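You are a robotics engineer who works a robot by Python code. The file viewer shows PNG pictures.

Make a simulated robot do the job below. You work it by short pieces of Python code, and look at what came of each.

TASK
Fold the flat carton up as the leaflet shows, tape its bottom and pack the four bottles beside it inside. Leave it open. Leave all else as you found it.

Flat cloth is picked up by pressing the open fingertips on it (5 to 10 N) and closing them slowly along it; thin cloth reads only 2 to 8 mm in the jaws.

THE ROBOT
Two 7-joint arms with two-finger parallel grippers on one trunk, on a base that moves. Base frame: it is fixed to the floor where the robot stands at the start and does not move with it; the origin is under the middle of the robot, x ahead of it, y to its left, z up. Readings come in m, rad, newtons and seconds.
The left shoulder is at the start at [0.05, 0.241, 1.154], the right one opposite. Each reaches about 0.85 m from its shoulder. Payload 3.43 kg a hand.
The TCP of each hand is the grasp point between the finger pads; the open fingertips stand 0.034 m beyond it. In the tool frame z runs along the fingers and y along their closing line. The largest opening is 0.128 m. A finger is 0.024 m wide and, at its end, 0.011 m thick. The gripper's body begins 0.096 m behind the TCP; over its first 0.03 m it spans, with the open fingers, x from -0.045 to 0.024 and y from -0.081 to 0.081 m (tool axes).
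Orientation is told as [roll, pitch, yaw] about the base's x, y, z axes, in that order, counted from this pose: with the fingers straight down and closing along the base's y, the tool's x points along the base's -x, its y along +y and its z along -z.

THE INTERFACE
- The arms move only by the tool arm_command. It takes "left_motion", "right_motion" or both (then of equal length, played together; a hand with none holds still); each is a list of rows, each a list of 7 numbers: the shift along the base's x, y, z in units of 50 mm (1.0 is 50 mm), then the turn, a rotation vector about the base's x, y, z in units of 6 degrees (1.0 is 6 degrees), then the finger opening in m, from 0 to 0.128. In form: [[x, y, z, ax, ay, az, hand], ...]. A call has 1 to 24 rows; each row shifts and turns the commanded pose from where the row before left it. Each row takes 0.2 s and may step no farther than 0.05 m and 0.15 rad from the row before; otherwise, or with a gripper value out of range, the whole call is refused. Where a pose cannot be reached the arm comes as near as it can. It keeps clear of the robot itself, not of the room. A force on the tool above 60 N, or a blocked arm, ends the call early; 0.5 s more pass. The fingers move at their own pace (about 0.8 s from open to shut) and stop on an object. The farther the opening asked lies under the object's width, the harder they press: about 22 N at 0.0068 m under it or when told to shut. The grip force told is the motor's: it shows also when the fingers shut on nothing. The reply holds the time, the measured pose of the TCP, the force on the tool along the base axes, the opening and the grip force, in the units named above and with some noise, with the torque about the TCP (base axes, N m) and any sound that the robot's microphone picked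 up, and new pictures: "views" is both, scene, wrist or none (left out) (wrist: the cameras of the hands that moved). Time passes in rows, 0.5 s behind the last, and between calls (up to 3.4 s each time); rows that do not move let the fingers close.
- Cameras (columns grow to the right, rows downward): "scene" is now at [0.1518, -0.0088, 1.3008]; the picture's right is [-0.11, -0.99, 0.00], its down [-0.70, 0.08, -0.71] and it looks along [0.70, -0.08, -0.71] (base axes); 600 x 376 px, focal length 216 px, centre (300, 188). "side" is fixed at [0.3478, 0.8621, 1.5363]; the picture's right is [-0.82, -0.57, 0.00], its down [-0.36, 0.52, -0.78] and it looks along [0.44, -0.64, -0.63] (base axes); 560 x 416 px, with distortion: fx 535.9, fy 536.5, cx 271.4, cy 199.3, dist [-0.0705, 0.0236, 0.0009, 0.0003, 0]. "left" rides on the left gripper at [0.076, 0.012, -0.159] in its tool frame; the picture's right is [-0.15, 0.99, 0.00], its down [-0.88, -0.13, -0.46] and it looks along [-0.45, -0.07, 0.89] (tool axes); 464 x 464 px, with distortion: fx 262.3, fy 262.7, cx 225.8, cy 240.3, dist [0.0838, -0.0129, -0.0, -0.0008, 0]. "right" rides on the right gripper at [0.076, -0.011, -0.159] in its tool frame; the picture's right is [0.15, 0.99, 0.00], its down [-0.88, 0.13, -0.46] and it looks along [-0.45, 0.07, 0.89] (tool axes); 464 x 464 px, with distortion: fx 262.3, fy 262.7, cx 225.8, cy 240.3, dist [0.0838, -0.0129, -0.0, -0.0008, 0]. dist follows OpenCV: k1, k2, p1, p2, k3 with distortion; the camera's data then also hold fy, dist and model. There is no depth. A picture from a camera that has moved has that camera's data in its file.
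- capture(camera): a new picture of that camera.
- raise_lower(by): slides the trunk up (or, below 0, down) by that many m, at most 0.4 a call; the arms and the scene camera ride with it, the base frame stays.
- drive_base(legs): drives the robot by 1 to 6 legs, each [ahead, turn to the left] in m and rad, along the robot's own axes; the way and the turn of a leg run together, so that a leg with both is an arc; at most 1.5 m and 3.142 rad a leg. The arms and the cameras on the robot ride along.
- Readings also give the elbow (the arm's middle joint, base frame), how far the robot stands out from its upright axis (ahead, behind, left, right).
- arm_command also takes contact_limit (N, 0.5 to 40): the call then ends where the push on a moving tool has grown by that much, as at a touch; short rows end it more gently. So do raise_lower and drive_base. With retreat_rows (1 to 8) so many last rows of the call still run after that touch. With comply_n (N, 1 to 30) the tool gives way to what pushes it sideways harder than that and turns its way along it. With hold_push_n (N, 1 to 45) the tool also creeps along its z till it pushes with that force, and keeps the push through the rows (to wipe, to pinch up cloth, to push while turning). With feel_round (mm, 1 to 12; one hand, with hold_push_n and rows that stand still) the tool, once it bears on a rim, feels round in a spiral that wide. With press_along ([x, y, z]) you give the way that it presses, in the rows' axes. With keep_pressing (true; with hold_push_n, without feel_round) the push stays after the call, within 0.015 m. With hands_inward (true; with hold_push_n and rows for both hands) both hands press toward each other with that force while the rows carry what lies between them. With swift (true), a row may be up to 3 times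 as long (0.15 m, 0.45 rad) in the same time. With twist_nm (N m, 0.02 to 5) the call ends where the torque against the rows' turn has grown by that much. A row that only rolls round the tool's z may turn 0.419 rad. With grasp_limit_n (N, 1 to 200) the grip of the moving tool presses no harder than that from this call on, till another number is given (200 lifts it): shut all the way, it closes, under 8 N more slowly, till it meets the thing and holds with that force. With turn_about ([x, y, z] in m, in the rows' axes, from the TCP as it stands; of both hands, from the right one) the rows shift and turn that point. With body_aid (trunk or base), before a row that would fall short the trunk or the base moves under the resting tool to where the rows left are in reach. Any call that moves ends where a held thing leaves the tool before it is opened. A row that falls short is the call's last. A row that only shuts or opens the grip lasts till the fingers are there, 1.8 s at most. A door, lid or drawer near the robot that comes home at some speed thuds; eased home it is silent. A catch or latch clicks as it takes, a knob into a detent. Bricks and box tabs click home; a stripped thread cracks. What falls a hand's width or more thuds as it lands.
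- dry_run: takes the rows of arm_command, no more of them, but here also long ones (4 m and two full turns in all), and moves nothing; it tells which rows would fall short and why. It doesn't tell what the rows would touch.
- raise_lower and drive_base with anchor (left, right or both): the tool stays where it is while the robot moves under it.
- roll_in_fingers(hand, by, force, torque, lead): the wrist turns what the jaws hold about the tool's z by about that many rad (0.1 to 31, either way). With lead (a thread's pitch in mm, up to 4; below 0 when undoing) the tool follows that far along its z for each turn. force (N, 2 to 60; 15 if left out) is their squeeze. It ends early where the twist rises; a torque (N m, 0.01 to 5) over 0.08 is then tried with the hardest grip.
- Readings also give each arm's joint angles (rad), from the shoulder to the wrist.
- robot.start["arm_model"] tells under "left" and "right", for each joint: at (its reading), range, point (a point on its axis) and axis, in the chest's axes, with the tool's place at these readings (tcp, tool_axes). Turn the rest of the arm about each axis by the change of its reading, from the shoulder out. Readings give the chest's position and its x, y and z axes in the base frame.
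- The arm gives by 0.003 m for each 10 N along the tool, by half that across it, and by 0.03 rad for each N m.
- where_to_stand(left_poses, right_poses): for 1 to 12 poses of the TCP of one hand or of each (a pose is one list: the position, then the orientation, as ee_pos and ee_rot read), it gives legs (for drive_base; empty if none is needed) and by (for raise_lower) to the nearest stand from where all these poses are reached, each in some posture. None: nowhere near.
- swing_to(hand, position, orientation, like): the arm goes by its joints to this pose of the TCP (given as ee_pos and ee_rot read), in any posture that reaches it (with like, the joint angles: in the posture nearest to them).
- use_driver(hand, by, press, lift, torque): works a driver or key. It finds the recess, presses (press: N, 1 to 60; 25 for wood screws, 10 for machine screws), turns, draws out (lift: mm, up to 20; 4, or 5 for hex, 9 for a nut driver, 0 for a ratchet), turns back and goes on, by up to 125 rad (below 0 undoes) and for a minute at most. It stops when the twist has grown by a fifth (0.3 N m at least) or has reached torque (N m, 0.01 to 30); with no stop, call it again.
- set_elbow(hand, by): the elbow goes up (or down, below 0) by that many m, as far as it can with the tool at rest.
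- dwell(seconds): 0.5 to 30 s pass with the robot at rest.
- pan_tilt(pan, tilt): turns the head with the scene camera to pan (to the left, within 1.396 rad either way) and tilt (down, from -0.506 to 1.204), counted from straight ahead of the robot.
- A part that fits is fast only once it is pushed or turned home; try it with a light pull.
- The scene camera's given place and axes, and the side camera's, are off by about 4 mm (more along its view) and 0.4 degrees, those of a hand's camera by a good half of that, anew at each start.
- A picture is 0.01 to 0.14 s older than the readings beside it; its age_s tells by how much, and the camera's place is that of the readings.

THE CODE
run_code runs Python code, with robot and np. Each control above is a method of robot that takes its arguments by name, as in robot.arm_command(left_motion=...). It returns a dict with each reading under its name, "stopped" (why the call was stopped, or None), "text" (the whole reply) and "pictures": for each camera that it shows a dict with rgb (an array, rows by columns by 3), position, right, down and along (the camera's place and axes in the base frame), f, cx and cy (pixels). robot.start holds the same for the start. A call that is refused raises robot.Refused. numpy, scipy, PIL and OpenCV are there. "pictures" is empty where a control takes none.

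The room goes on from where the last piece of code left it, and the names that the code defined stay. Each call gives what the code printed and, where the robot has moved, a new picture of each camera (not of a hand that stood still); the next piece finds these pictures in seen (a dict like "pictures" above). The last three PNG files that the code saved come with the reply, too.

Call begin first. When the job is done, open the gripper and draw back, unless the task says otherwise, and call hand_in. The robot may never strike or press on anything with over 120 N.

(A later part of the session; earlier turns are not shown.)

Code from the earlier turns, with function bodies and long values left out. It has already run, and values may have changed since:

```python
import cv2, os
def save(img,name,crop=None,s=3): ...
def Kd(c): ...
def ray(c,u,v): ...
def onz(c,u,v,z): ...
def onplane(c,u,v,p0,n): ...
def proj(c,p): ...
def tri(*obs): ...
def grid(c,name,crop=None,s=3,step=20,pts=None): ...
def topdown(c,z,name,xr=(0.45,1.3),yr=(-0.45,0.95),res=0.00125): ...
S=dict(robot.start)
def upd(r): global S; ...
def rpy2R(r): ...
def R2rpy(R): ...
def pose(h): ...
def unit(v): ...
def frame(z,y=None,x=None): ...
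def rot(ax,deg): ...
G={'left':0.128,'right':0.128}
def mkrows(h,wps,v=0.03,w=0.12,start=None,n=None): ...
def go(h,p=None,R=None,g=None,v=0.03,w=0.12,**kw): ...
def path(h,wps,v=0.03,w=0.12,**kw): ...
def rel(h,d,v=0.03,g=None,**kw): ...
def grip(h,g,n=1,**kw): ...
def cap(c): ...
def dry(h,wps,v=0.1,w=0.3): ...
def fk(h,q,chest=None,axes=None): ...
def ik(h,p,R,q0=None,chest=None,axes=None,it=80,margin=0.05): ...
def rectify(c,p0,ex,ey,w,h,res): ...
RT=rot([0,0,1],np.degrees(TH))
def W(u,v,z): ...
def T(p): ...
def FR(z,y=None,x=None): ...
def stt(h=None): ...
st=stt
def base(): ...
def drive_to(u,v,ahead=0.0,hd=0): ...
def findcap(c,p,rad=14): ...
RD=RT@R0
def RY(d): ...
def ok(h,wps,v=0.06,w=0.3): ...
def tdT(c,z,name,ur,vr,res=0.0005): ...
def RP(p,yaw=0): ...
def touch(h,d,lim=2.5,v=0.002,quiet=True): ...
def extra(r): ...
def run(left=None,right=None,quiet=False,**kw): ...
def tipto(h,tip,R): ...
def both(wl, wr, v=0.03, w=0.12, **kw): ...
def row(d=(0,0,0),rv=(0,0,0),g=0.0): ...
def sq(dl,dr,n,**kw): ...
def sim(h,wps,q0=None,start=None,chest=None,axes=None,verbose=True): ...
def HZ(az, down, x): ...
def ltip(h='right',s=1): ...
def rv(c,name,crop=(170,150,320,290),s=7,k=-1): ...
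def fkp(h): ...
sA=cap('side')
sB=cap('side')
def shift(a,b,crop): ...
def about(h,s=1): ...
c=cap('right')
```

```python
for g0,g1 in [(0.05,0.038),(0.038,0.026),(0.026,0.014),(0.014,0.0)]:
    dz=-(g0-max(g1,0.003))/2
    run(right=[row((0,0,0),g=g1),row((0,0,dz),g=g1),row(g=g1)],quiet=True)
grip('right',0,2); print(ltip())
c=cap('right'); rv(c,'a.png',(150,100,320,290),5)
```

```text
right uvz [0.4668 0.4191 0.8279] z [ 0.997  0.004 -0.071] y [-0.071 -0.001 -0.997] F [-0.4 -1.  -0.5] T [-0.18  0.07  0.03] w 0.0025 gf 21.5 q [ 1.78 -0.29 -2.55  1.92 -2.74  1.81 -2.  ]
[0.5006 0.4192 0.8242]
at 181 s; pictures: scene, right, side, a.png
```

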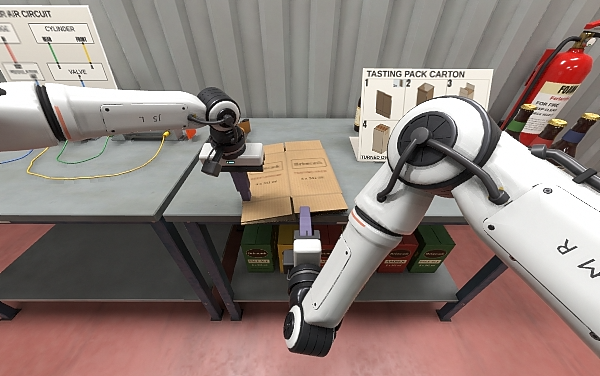

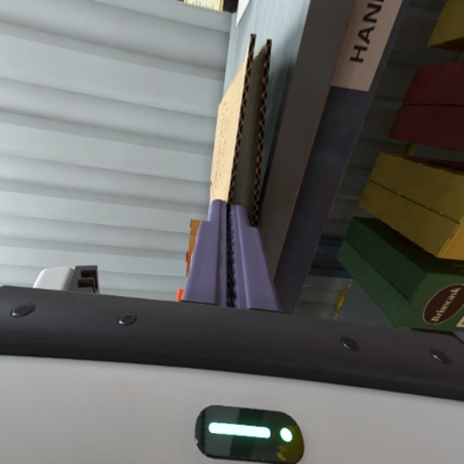

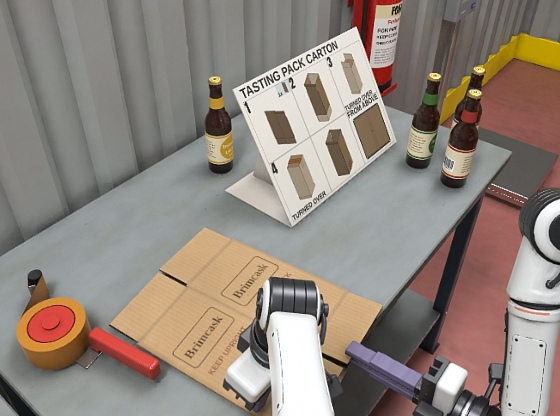

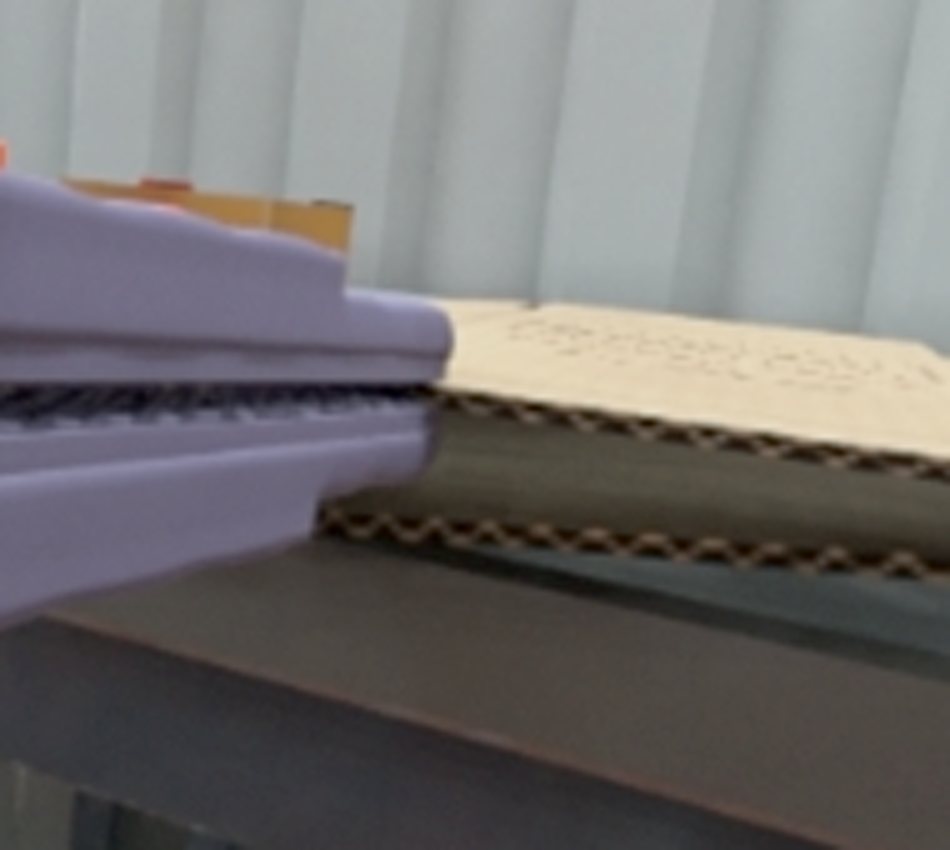

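```python
p,R=pose('right'); piv=[float(x) for x in W(0.559,0.577,p[2])-p]
run(right=[row((0,0,0),(0,0,-1.0),g=0)]*8,turn_about=piv)
run(right=[row((0,0.0003,0.0025),g=0)]*6+[row()]*3); st('left')
c=cap('right'); rv(c,'a.png',(150,20,320,290),4)
```

```text
right uvz [0.4471 0.4327 0.8281] z [ 0.988 -0.137 -0.073] y [-0.073  0.006 -0.997] F [-2.3 -2.8 -1.4] T [-0.16  0.16 -0.02] w 0.0025 gf 22.5 q [ 1.68 -0.31 -2.42  1.84 -2.64  1.95 -2.11]
right uvz [0.4455 0.4348 0.8418] z [ 0.987 -0.144 -0.075] y [-0.076 -0.003 -0.997] F [-1.8 -2.  -3.7] T [-0.37  0.26 -0.06] w 0.0031 gf 21.7 q [ 1.72 -0.31 -2.39  1.86 -2.61  1.96 -2.13]
left uvz [0.5538 0.5768 0.8454] z [ 0.21  -0.001 -0.978] y [-0.     1.    -0.001] F [2.  3.1 6. ] T [ 0.01 -0.01  0.  ] w 0.0 gf 16.4 q [ 1.85  0.43 -1.97  1.36 -1.42  1.22 -2.25]
at 185 s; pictures: scene, right, side, a.png
```

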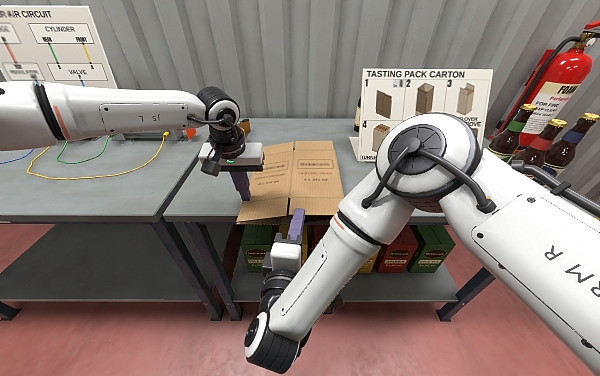

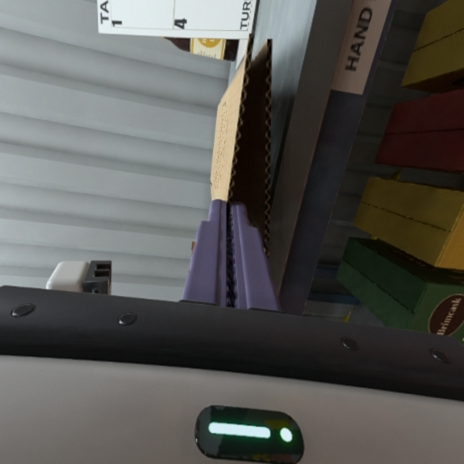

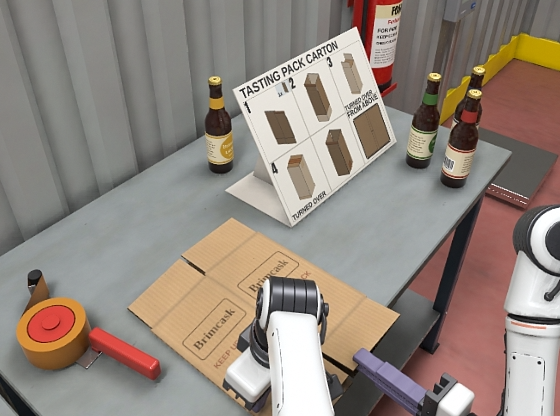

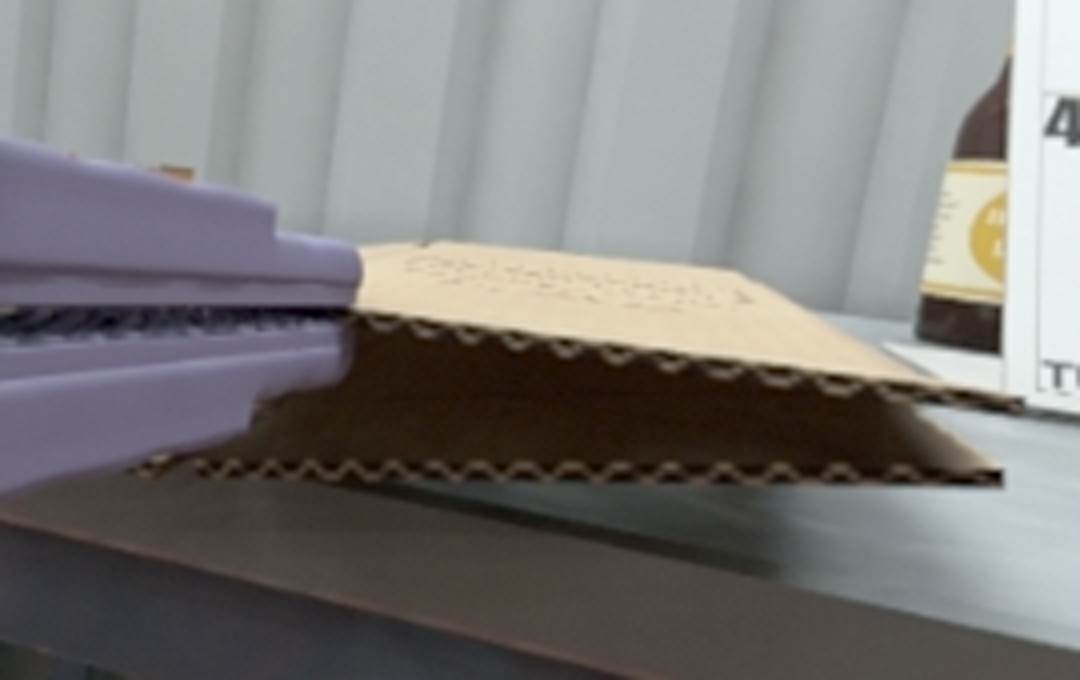

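```python
for i in range(4):
    run(right=[row((0.0002,0.0012+0.0003*i,0.0025),g=0)]*2+[row()]*3,quiet=True)
    print(np.round(fkp('right'),4),'F',np.round(T(S['right_wrist_force']),1),'T',np.round(T(S['right_wrist_torque']),2),'w',S['right_grip_width'],'L',np.round(T(S['left_wrist_force']),1))
    if S['right_grip_width']>0.0045 or S['right_grip_width']<0.001: break
c=cap('right'); rv(c,'a.png',(150,20,320,290),4)
```

```text
[0.4465 0.4368 0.8471] F [-3.1 -4.3 -4.4] T [-0.4   0.26 -0.11] w 0.0032 L [1.4 2.6 6.4]
[0.4462 0.4395 0.8515] F [-3.1 -4.9 -4.1] T [-0.51  0.3  -0.15] w 0.003 L [2.9 4.6 5.8]
[0.4462 0.4425 0.8565] F [-3.9 -5.7 -3.5] T [-0.49  0.28 -0.19] w 0.0029 L [3.6 5.8 6.4]
[0.4465 0.4456 0.8613] F [-4.7 -8.3 -2. ] T [-0.53  0.26 -0.34] w 0.0034 L [4.1 7.9 6.7]
at 190 s; pictures: scene, right, left, side, a.png
```

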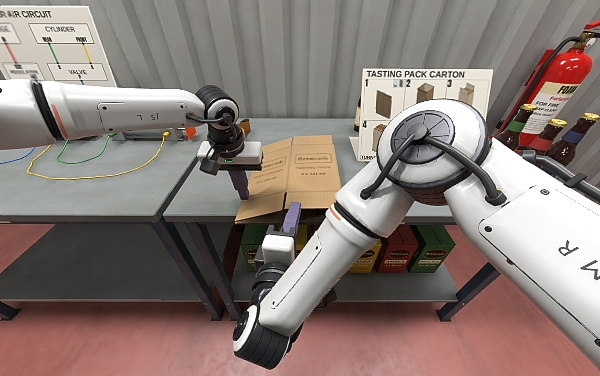

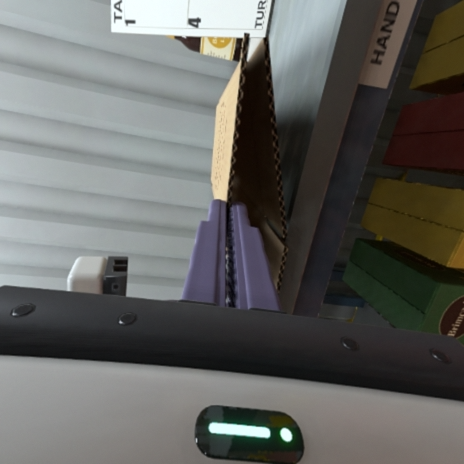

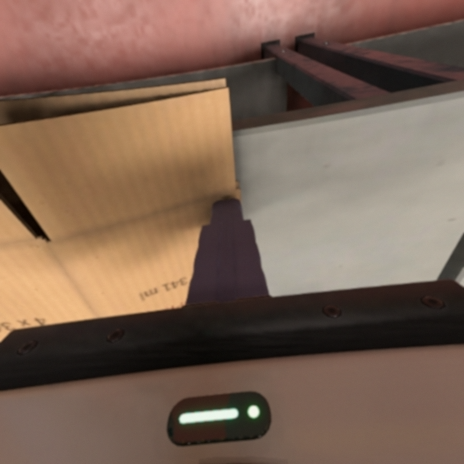

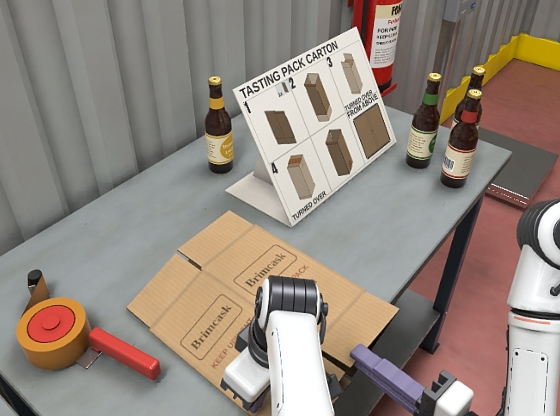

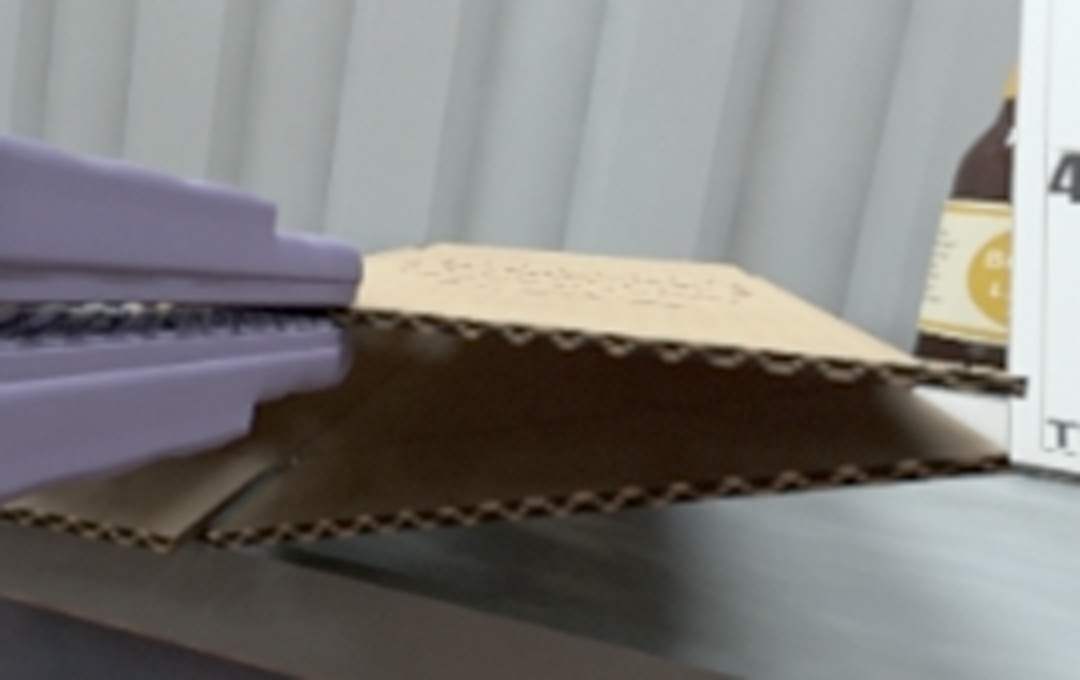

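```python
for i in range(6):
    run(right=[row((0.0,0.0010+0.00015*i,0.003),g=0)]*2+[row()]*3,quiet=True)
    print(np.round(fkp('right'),4),'F',np.round(T(S['right_wrist_force']),1),'T',np.round(T(S['right_wrist_torque']),2),'w',S['right_grip_width'],'L',np.round(T(S['left_wrist_force']),1),np.round(fkp('left'),4))
    if S['right_grip_width']>0.0045 or S['right_grip_width']<0.001: break
c=cap('right'); rv(c,'a.png',(150,20,360,290),4)
```

```text
[0.4457 0.4471 0.8672] F [-3.9 -7.9 -3. ] T [-0.55  0.27 -0.27] w 0.0034 L [3.7 8.8 6.3] [0.5538 0.5822 0.8495]
[0.4459 0.4499 0.8738] F [-3.  -6.9 -3. ] T [-0.57  0.3  -0.35] w 0.0037 L [ 3.8 10.1  6.1] [0.5529 0.581  0.8498]
[0.4464 0.4526 0.8811] F [-3.2 -6.5 -2.7] T [-0.59  0.23 -0.3 ] w 0.0036 L [4.9 8.6 7. ] [0.5534 0.5826 0.8509]
[0.4454 0.4555 0.8874] F [-3.8 -6.5 -2.6] T [-0.53  0.26 -0.33] w 0.0043 L [3.3 9.2 5.8] [0.5531 0.5818 0.8523]
[0.4457 0.4585 0.8932] F [-4.  -7.6 -1.8] T [-0.58  0.26 -0.31] w 0.0048 L [5.1 8.1 5.7] [0.5523 0.5814 0.8525]
at 195 s; pictures: scene, right, left, side, a.png
```

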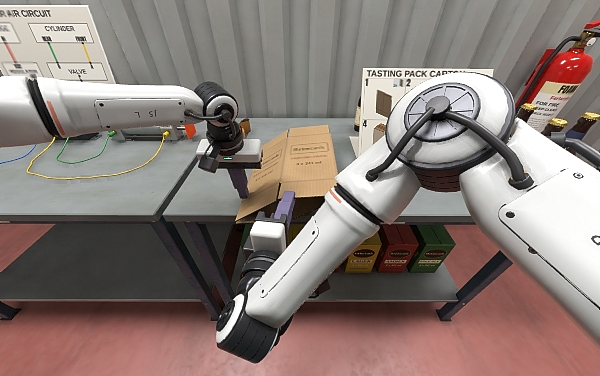

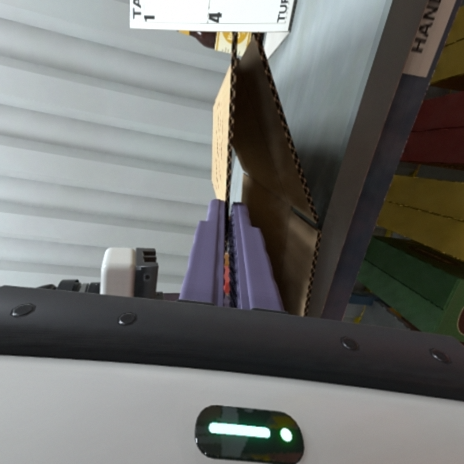

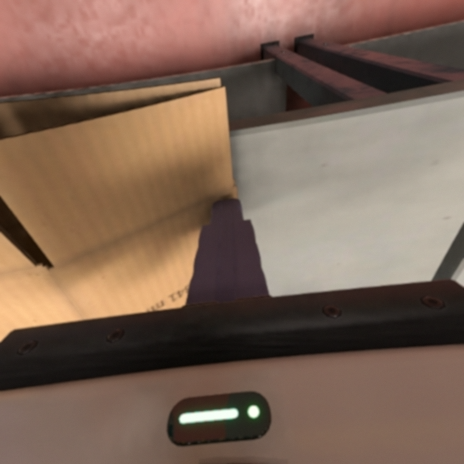

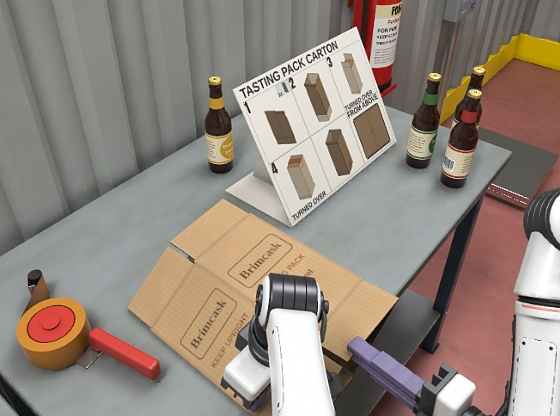

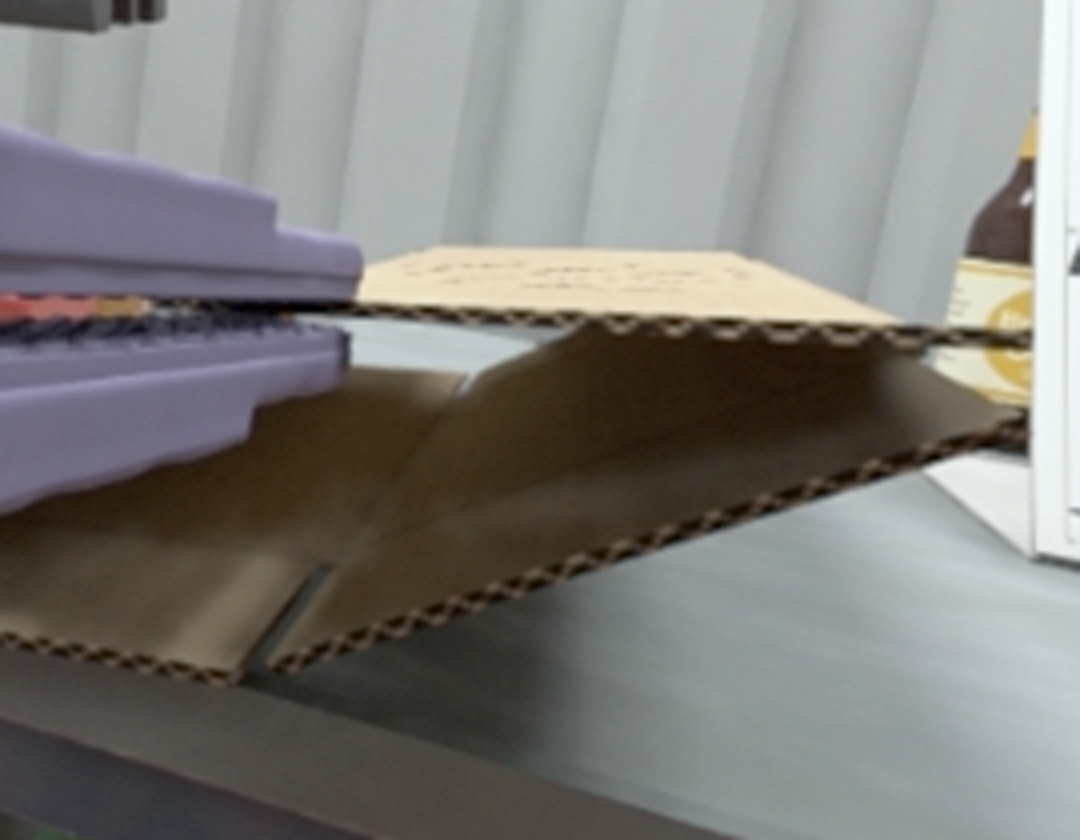

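```python
for i in range(7):
    run(right=[row((-0.0003,-0.0018,-0.0025),g=0)]*2+[row()]*3,quiet=True)
    Tq=T(S['right_wrist_torque'])
    print(np.round(fkp('right'),4),'F',np.round(T(S['right_wrist_force']),1),'T',np.round(Tq,2),'w',S['right_grip_width'],'L',np.round(T(S['left_wrist_force']),1))
    if Tq[0]>-0.05: break
c=cap('right'); rv(c,'a.png',(150,20,360,290),4)
```

```text
[0.4456 0.456  0.8891] F [-4.2 -6.9 -1.2] T [-0.51  0.2  -0.26] w 0.0043 L [5.6 8.5 6.1]
[0.4448 0.4528 0.8839] F [-2.8 -5.4 -2.1] T [-0.48  0.21 -0.21] w 0.0037 L [2.9 7.4 4.7]
[0.4442 0.4508 0.8782] F [-3.1 -5.6 -2.6] T [-0.35  0.19 -0.06] w 0.0028 L [3.  5.9 4.4]
[0.445  0.4471 0.8745] F [-2.7 -2.7 -1.9] T [-0.22  0.17  0.  ] w 0.0027 L [2.7 3.5 4.8]
[0.4439 0.4443 0.8684] F [-1.1 -3.4 -2.7] T [-0.19  0.11 -0.05] w 0.0026 L [-0.1  1.9  5.9]
[0.4439 0.4408 0.8628] F [ 0.2 -1.1 -1.6] T [-0.1   0.13  0.01] w 0.0026 L [0.6 1.5 4.1]
[0.4439 0.4369 0.8582] F [ 1.1  3.3 -2.4] T [-0.1   0.15  0.14] w 0.0026 L [-1.6 -1.9  4.3]
at 203 s; pictures: scene, right, left, side, a.png
```

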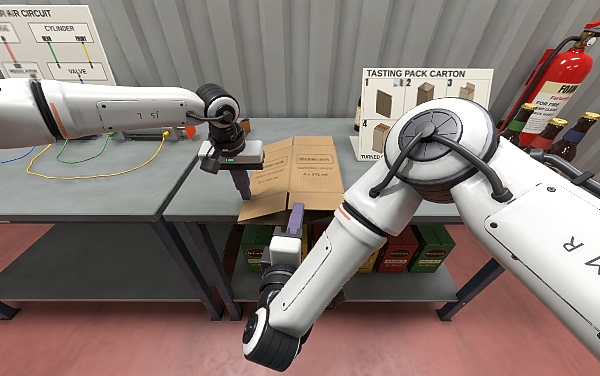

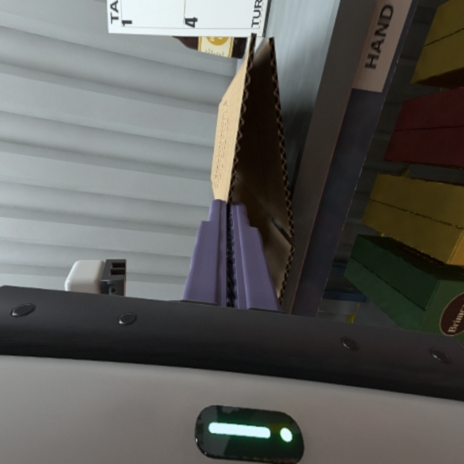

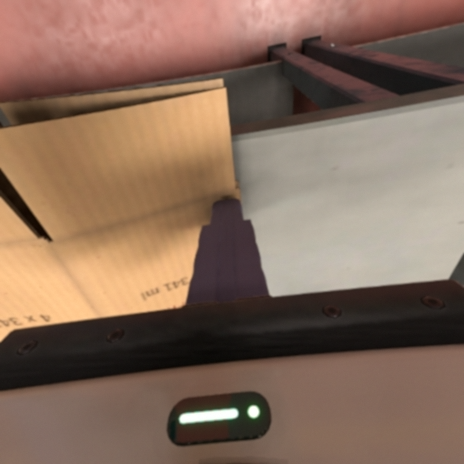

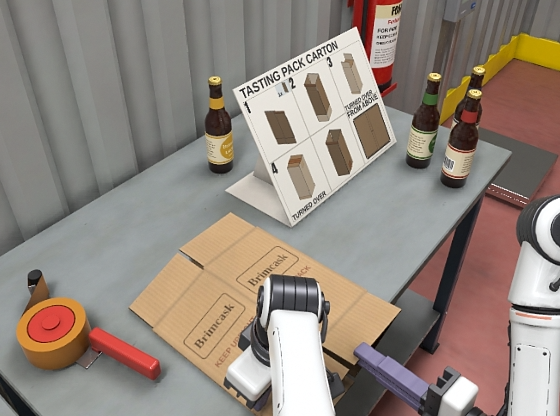

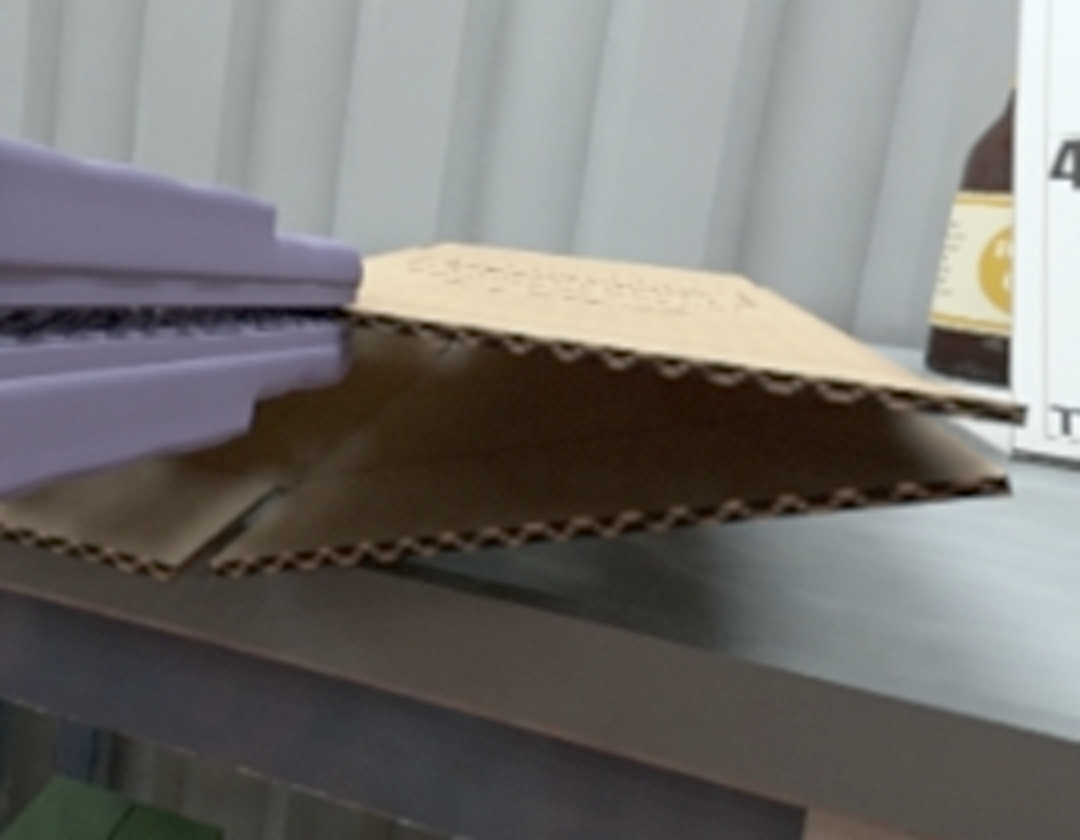

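```python
run(right=[row((0,0.0015,-0.003),g=0)]*2+[row()]*2)
run(right=[row(g=0.012)]*2+[row((0,0,-0.003),g=0.012)]*2+[row(g=0.024)]*3,grasp_limit_n=200)
c=cap('right'); rv(c,'a.png',(150,20,360,290),4)
```

```text
right uvz [0.4446 0.4386 0.8539] z [ 0.987 -0.149 -0.068] y [-0.068  0.005 -0.998] F [-1. -1. -1.] T [-0.11  0.04 -0.17] w 0.0026 gf 22.1 q [ 1.75 -0.31 -2.35  1.87 -2.6   1.97 -2.14]
right uvz [0.4448 0.4392 0.8466] z [ 0.988 -0.138 -0.067] y [-0.067  0.004 -0.998] F [1.3 0.2 1.1] T [-0.03  0.01  0.01] w 0.0238 gf 0.1 q [ 1.73 -0.31 -2.37  1.86 -2.61  1.96 -2.13]
at 206 s; pictures: scene, right, left, side, a.png
```

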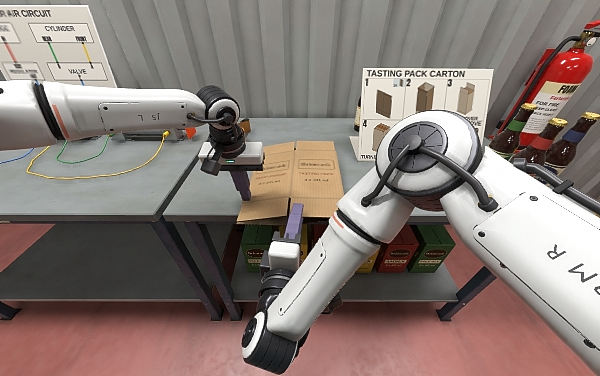

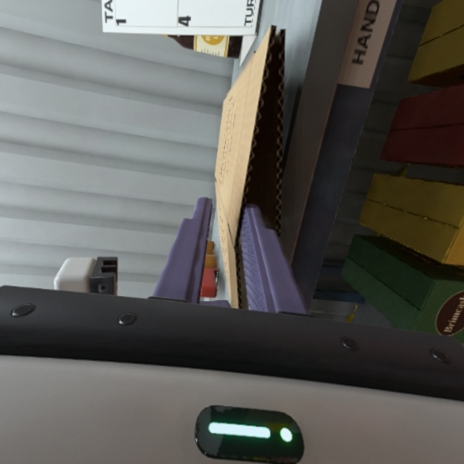

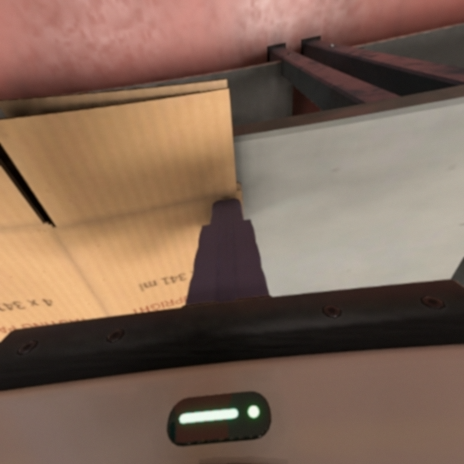

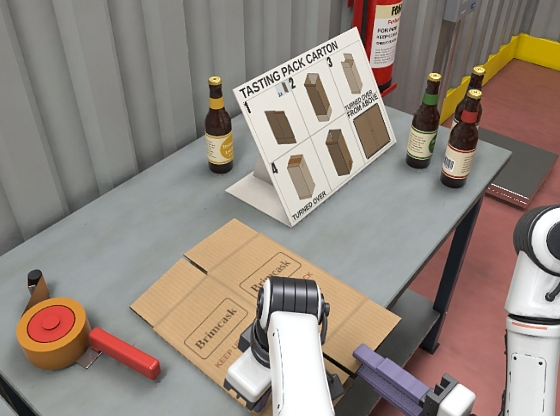

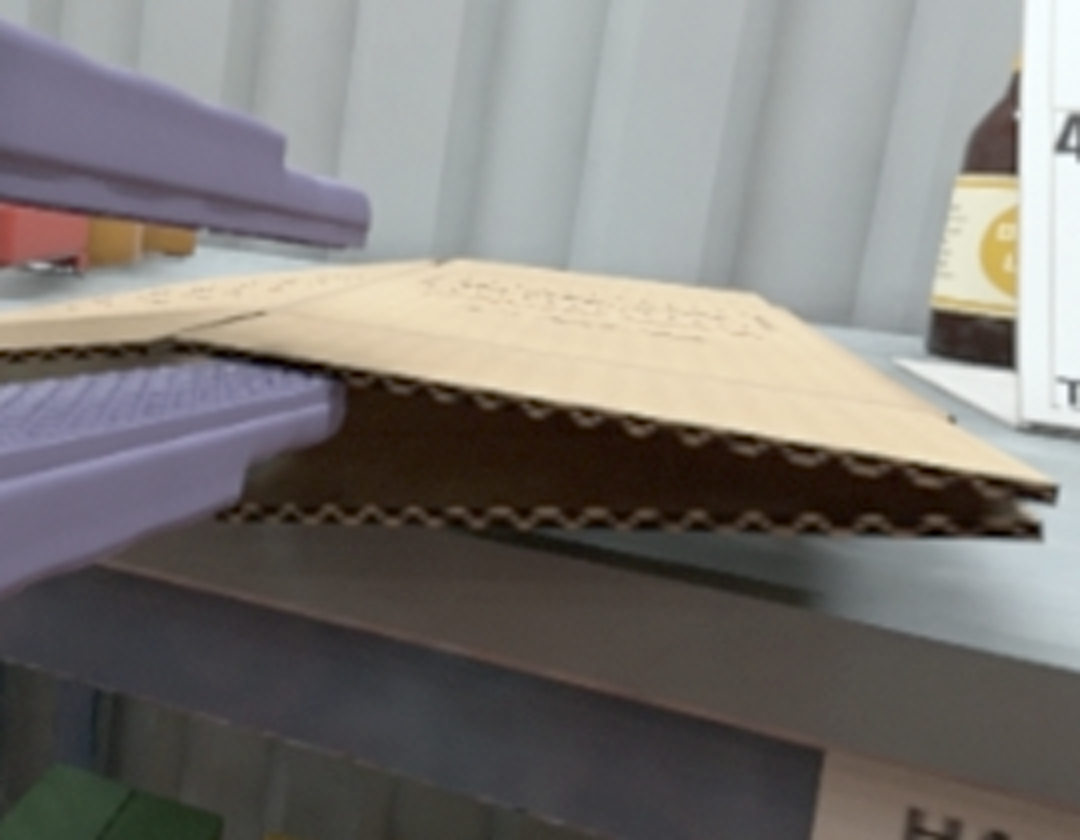

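```python
run(right=[row((0,0,-0.002),g=0.024)]*3+[row(g=0.024)]*3)
c=cap('right'); rv(c,'a.png',(150,20,360,290),3)
```

```text
right uvz [0.4434 0.439  0.8408] z [ 0.988 -0.138 -0.067] y [-0.067  0.004 -0.998] F [ 0.5  0.4 -0.2] T [-0.01 -0.02 -0.05] w 0.0238 gf 0.1 q [ 1.72 -0.32 -2.39  1.85 -2.62  1.96 -2.12]
at 208 s; pictures: scene, right, side, a.png
```

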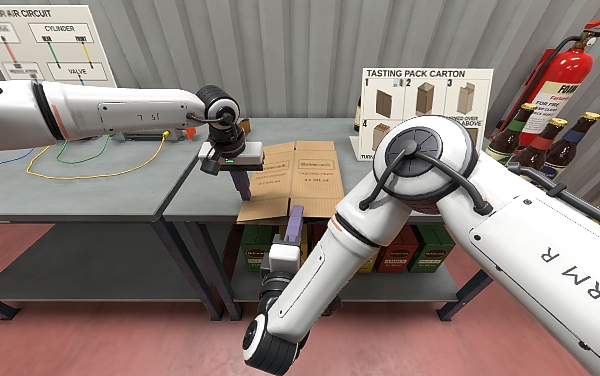

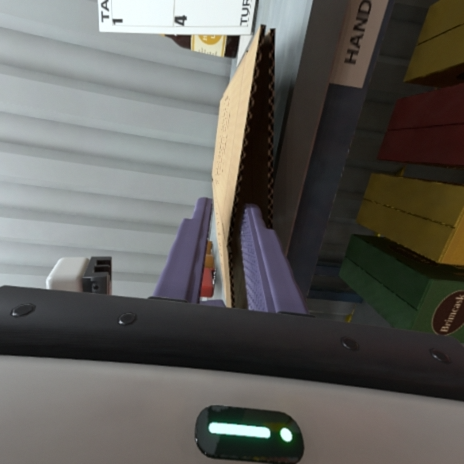

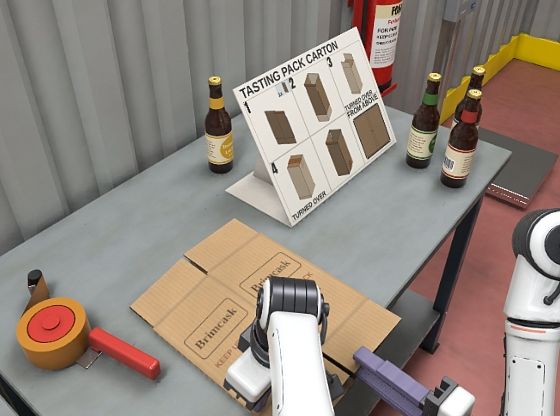

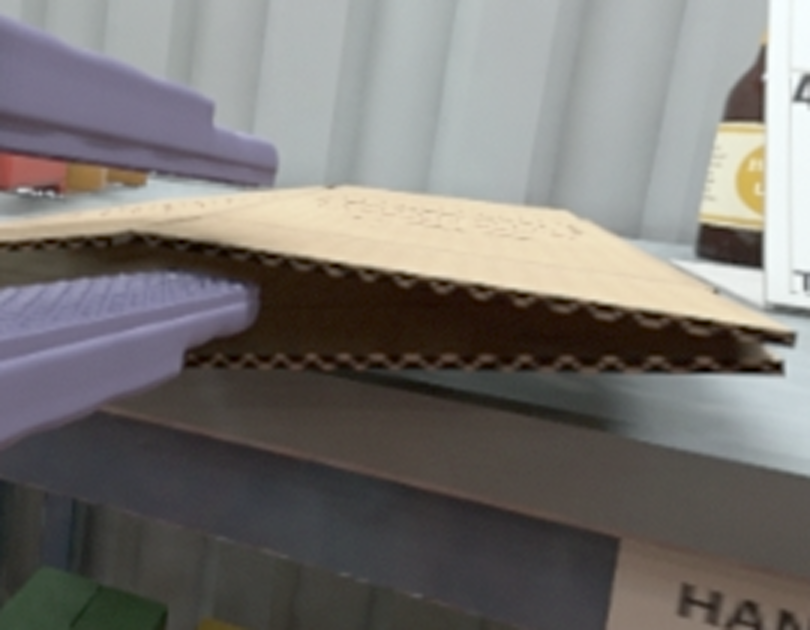

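```python
rel('right',W(-0.04,0.0,0),v=0.01,quiet=True)
rel('left',[0,0,0.12],v=0.02,quiet=True)
wp=[(W(0.40,0.38,0.93),HZ(-8,30,[0,-1,-0.5]),0.0),(W(0.40,0.30,1.0),RP(20,-10)),(W(0.40,0.28,1.0),RD)]
if ok('right',wp): path('right',wp)
go('left',W(0.40,0.64,1.0),RD)
r=upd(robot.raise_lower(by=0.08)); 
r=upd(robot.drive_base(legs=[[0.23,0]])); extra(r); print(r['stopped'],base(),S['chest position']); st()
```

```text
>> right hand out of reach, approached as far as the arm can: row 2 (row 2: the arm would meet the robot's body; short by 0.009 m and 0.0 rad)
every row is in reach
right uvz [0.4003 0.2801 0.9984] z [ 0.001  0.001 -1.   ] y [-0.001  1.     0.001] F [-0.3 -0.   0.5] T [ 0.   -0.01 -0.01] w 0.0 gf 17.0 q [ 1.96  0.62 -1.5   1.69 -1.22  1.81 -2.01]
left uvz [0.3993 0.6417 1.0002] z [ 0.005  0.002 -1.   ] y [0.001 1.    0.002] F [ 0.1 -0.2  0.1] T [ 0.01  0.01 -0.01] w 0.0 gf 17.0 q [ 2.2   0.76 -1.82  1.74 -1.11  1.68 -2.2 ]
None (array([0.1917, 0.4286]), np.float64(-0.15554969958583292)) [0.2261, 0.4146, 1.1372]
left uvz [0.627  0.6381 1.0784] z [ 0.001  0.003 -1.   ] y [0.004 1.    0.003] F [-0.5 -0.4 -0.2] T [0.02 0.02 0.01] w 0.0 gf 17.1 q [ 2.21  0.75 -1.84  1.74 -1.1   1.67 -2.2 ]
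right uvz [0.6274 0.2801 1.0805] z [ 0.004 -0.001 -1.   ] y [ 0.008  1.    -0.001] F [-0.6 -0.1  0.2] T [-0.02  0.02 -0.03] w 0.0 gf 17.6 q [ 1.96  0.62 -1.5   1.69 -1.22  1.81 -2.01]
at 220 s; pictures: scene, right, left, side
```

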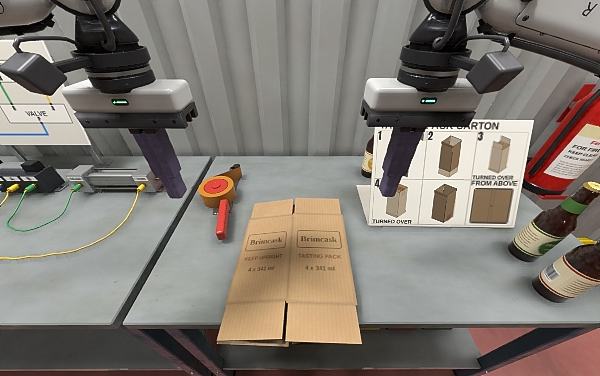

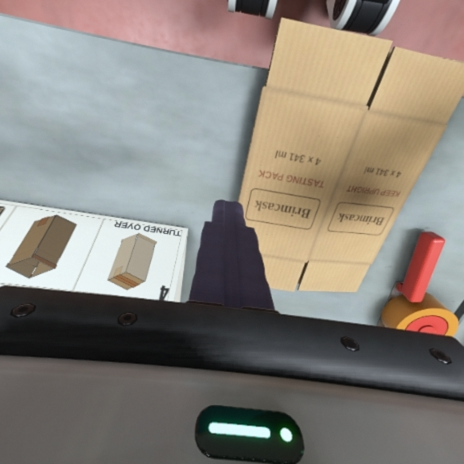

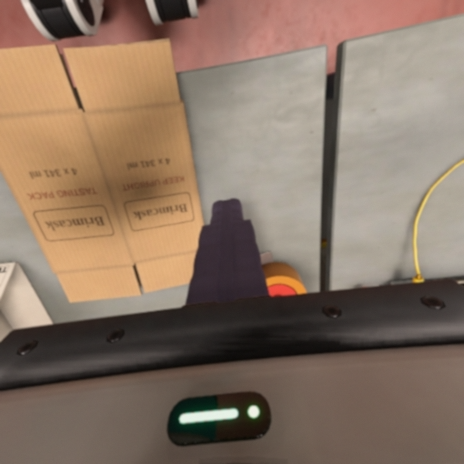

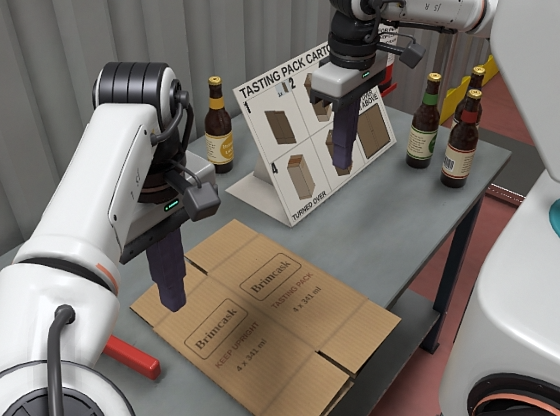

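```python
sc=seen['scene']; cl=seen['left']; cr=seen['right']; sd=seen['side']
print('left fold',T(onz(cl,182,102,0.805)),T(onz(sc,226,305,0.805)),T(onz(sc,250,218,0.805)),T(onz(sd,152,329,0.805)))
p,e=tri((cr,262,86),(sc,357,307),(cl,-1,122)); print('right fold near',T(p),e)
p,e=tri((cr,262,86),(sc,357,307)); print('right fold near',T(p),e)
p,e=tri((cl,57,273),(sc,343.5,214.5),(sd,260,235)); print('right fold far',T(p),e)
p,e=tri((cl,79,109),(sc,286.5,303),(cr,368,108)); print('mid crease',T(p),e)
```

```text
left fold [0.5391 0.5893 0.805 ] [0.5388 0.5873 0.805 ] [0.7851 0.5795 0.805 ] [0.7864 0.5794 0.805 ]
right fold near [0.5299 0.3142 0.7999] [0.0061 0.0078 0.006 ]
right fold near [0.5263 0.3131 0.8235] [0.0017 0.0017]
right fold far [0.7795 0.3034 0.8251] [0.0017 0.0007 0.0011]
mid crease [0.5314 0.4566 0.8341] [0.0016 0.0007 0.0019]
at 220 s; pictures: none, as the robot has not moved
```

```python
RDc=RY(-2.2)
wl=[(W(0.66,0.603,0.90),RDc),(W(0.66,0.603,0.842),RDc)]
wr=[(W(0.65,0.289,0.90),RDc),(W(0.65,0.289,0.846),RDc)]
both(wl,wr,quiet=True)
touch('left',[0,0,-0.015],lim=2,v=0.001)
sq((0,0,0.0005),(0,0,0),1,quiet=True)
sq((0,-0.017,0),(0,0.017,0),12,contact_limit=7)
def rep():
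    a,b=T(pose('left')[0]),T(pose('right')[0])
    print('L',a,np.round(T(S['left_wrist_force']),1),'R',b,np.round(T(S['right_wrist_force']),1),'gap %.4f'%(a[1]-b[1]))
```

```text
STOP 0 stopped in row 12 (left hand): the force on the tool changed by as much as was asked; the commanded 
tip [0.6592 0.6045 0.8001] F [-0.8  0.6  0.2] hit
STOP 0 stopped in row 12 (right hand): the force on the tool changed by as much as was asked; the commanded
left uvz [0.6596 0.5924 0.8343] z [ 0.     0.006 -1.   ] y [0.035 0.999 0.006] F [ 0.   0.9 -0.8] T [ 0.03 -0.02 -0.05] w 0.0 gf 17.3 q [ 1.75  0.59 -2.02  1.71 -1.46  1.21 -2.1 ]
right uvz [0.6509 0.2988 0.8497] z [-0.    -0.008 -1.   ] y [ 0.04   0.999 -0.008] F [-0.1 -1.6 -0.7] T [-0.02 -0.03  0.03] w 0.0 gf 17.1 q [ 1.56  0.57 -1.73  1.72 -1.6   1.42 -1.95]
at 229 s; pictures: scene, right, left, side
```

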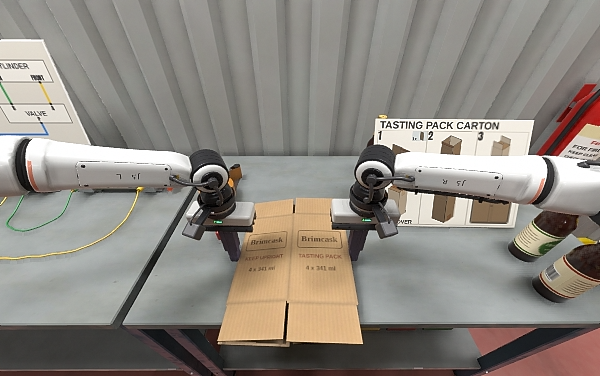

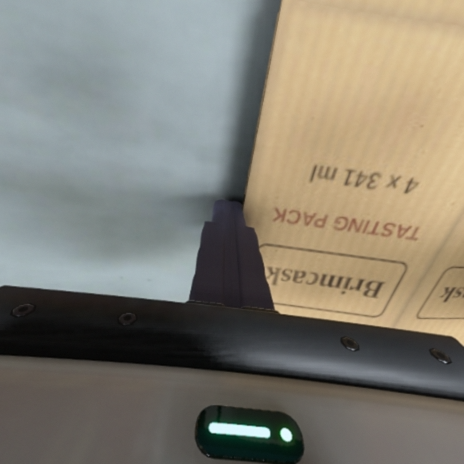

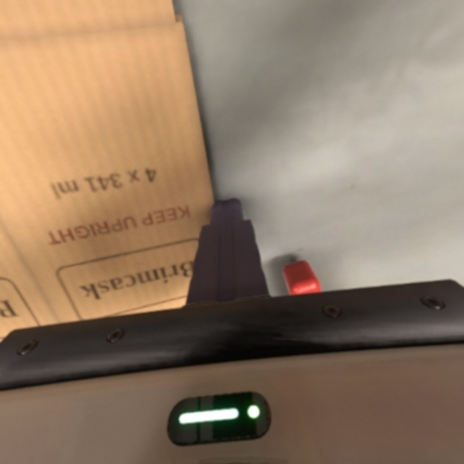

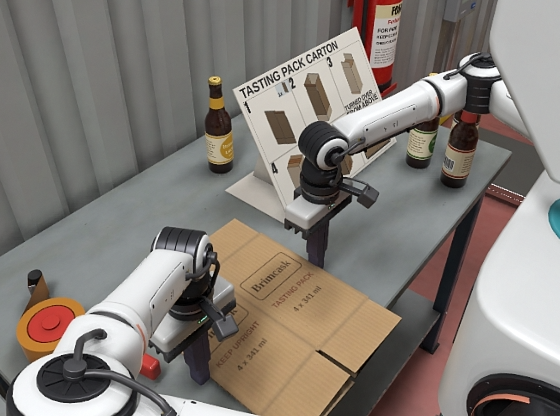

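```python
print(T(S['right_elbow']),T(S['left_elbow']))
sq((0,-0.004,0),(0,0.004,0),4,quiet=True); rep()
def sq2(dl,dr,al,ar,n,**kw):
    # shifts of the fingertips' contact points; al, ar = turn about u in degrees
    out=[]
    for h,d,a in (('left',dl,al),('right',dr,ar)):
        z=RT.T@pose(h)[1][:,2]; rows=[]
        for i in range(n):
            z1=rot([1,0,0],a/n)@z; rows.append(row(np.array(d)/n-0.026*(z1-z),(a/n,0,0),G[h])); z=z1
        out.append(rows)
    return run(left=out[0],right=out[1],**kw)
sq2((0,-0.003,0.028),(0,0.003,0.008),-5,5,8,quiet=True); rep()
sq2((0,-0.004,0.012),(0,0.004,0.012),-1,1,6,quiet=True); rep()
```

```text
[0.5112 0.0388 1.1353] [0.5083 0.8272 1.1781]
L [0.6581 0.5909 0.8357] [-0.8 10.6  2.6] R [0.6509 0.2992 0.8494] [-0.4 -9.3  1.8] gap 0.2917
L [0.6606 0.5911 0.8604] [-0.5 11.2 -1.5] R [0.6507 0.2976 0.8549] [ -0.3 -11.4   0.4] gap 0.2934
L [0.6603 0.5884 0.873 ] [-1.2 14.5 -0.7] R [0.6502 0.2999 0.8677] [ -0.  -14.6  -1.6] gap 0.2884
at 234 s; pictures: scene, right, left, side
```

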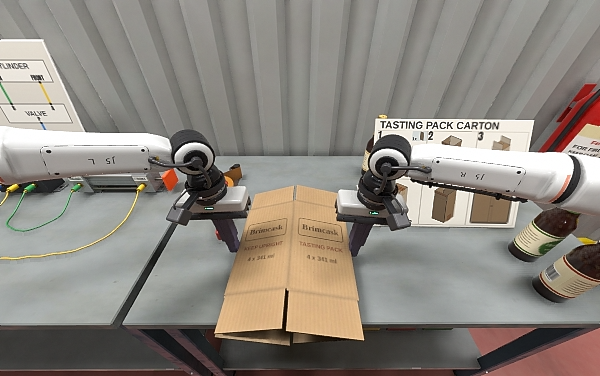

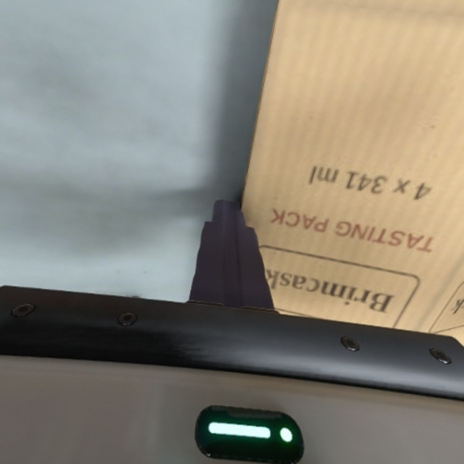

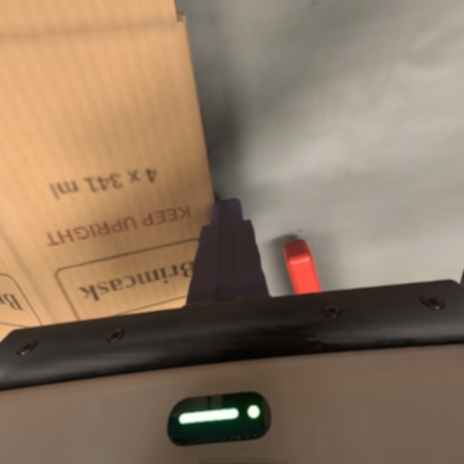

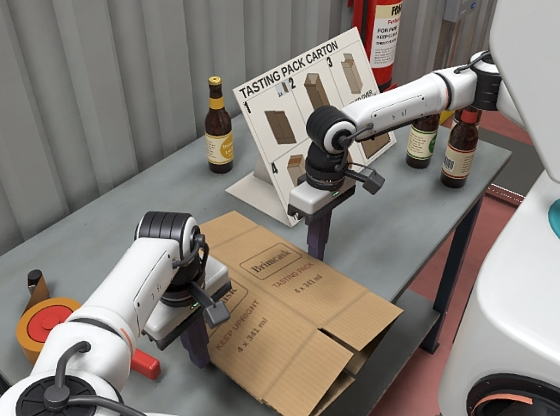

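```python
def theta():
    pl,Rl_=pose('left'); pr,Rr_=pose('right')
    a=T(pl+0.030*Rl_[:,2]); b=T(pr+0.025*Rr_[:,2]); d=np.linalg.norm((a-b)[1:])
    th=np.radians(np.arange(2,140,0.5)); D=np.sqrt(0.143**2+0.134**2+2*.143*.134*np.cos(th))+0.006*np.sin(th/2)+0.0165
    t=th[np.argmin(np.abs(D-d))]; Dd=np.sqrt(0.143**2+0.134**2+2*.143*.134*np.cos(t))
    return np.degrees(t),0.803+.143*.134*np.sin(t)/Dd,a[2],b[2]
print(theta())
for dv,dz in [(0.003,0.012),(0.004,0.012),(0.006,0.012),(0.008,0.012)]:
    sq((0,-dv,dz),(0,dv,dz),6,quiet=True); rep(); print(np.round(theta(),3))
```

```text
(np.float64(33.0), np.float64(0.8422927797984417), np.float64(0.8430984957606388), np.float64(0.8427931900732009))
L [0.6596 0.5847 0.885 ] [-0.3 14.5 -0.3] R [0.6502 0.3021 0.879 ] [  1.  -13.5   0.9] gap 0.2826
[41.     0.851  0.855  0.854]
L [0.66   0.58   0.8967] [-1.2 11.1 -1.1] R [0.6512 0.3086 0.8917] [  0.8 -11.9   0. ] gap 0.2714
[53.5    0.865  0.867  0.867]
L [0.6594 0.5743 0.9106] [-0.6 10.1 -0.5] R [0.6501 0.3145 0.9026] [-0.  -9.7 -0.7] gap 0.2598
[64.     0.876  0.881  0.878]
L [0.6596 0.5645 0.922 ] [-0.   8.  -1.2] R [0.6513 0.3247 0.9155] [-0.  -7.2 -0.1] gap 0.2398
[78.5    0.891  0.892  0.891]
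at 240 s; pictures: scene, right, left, side
```

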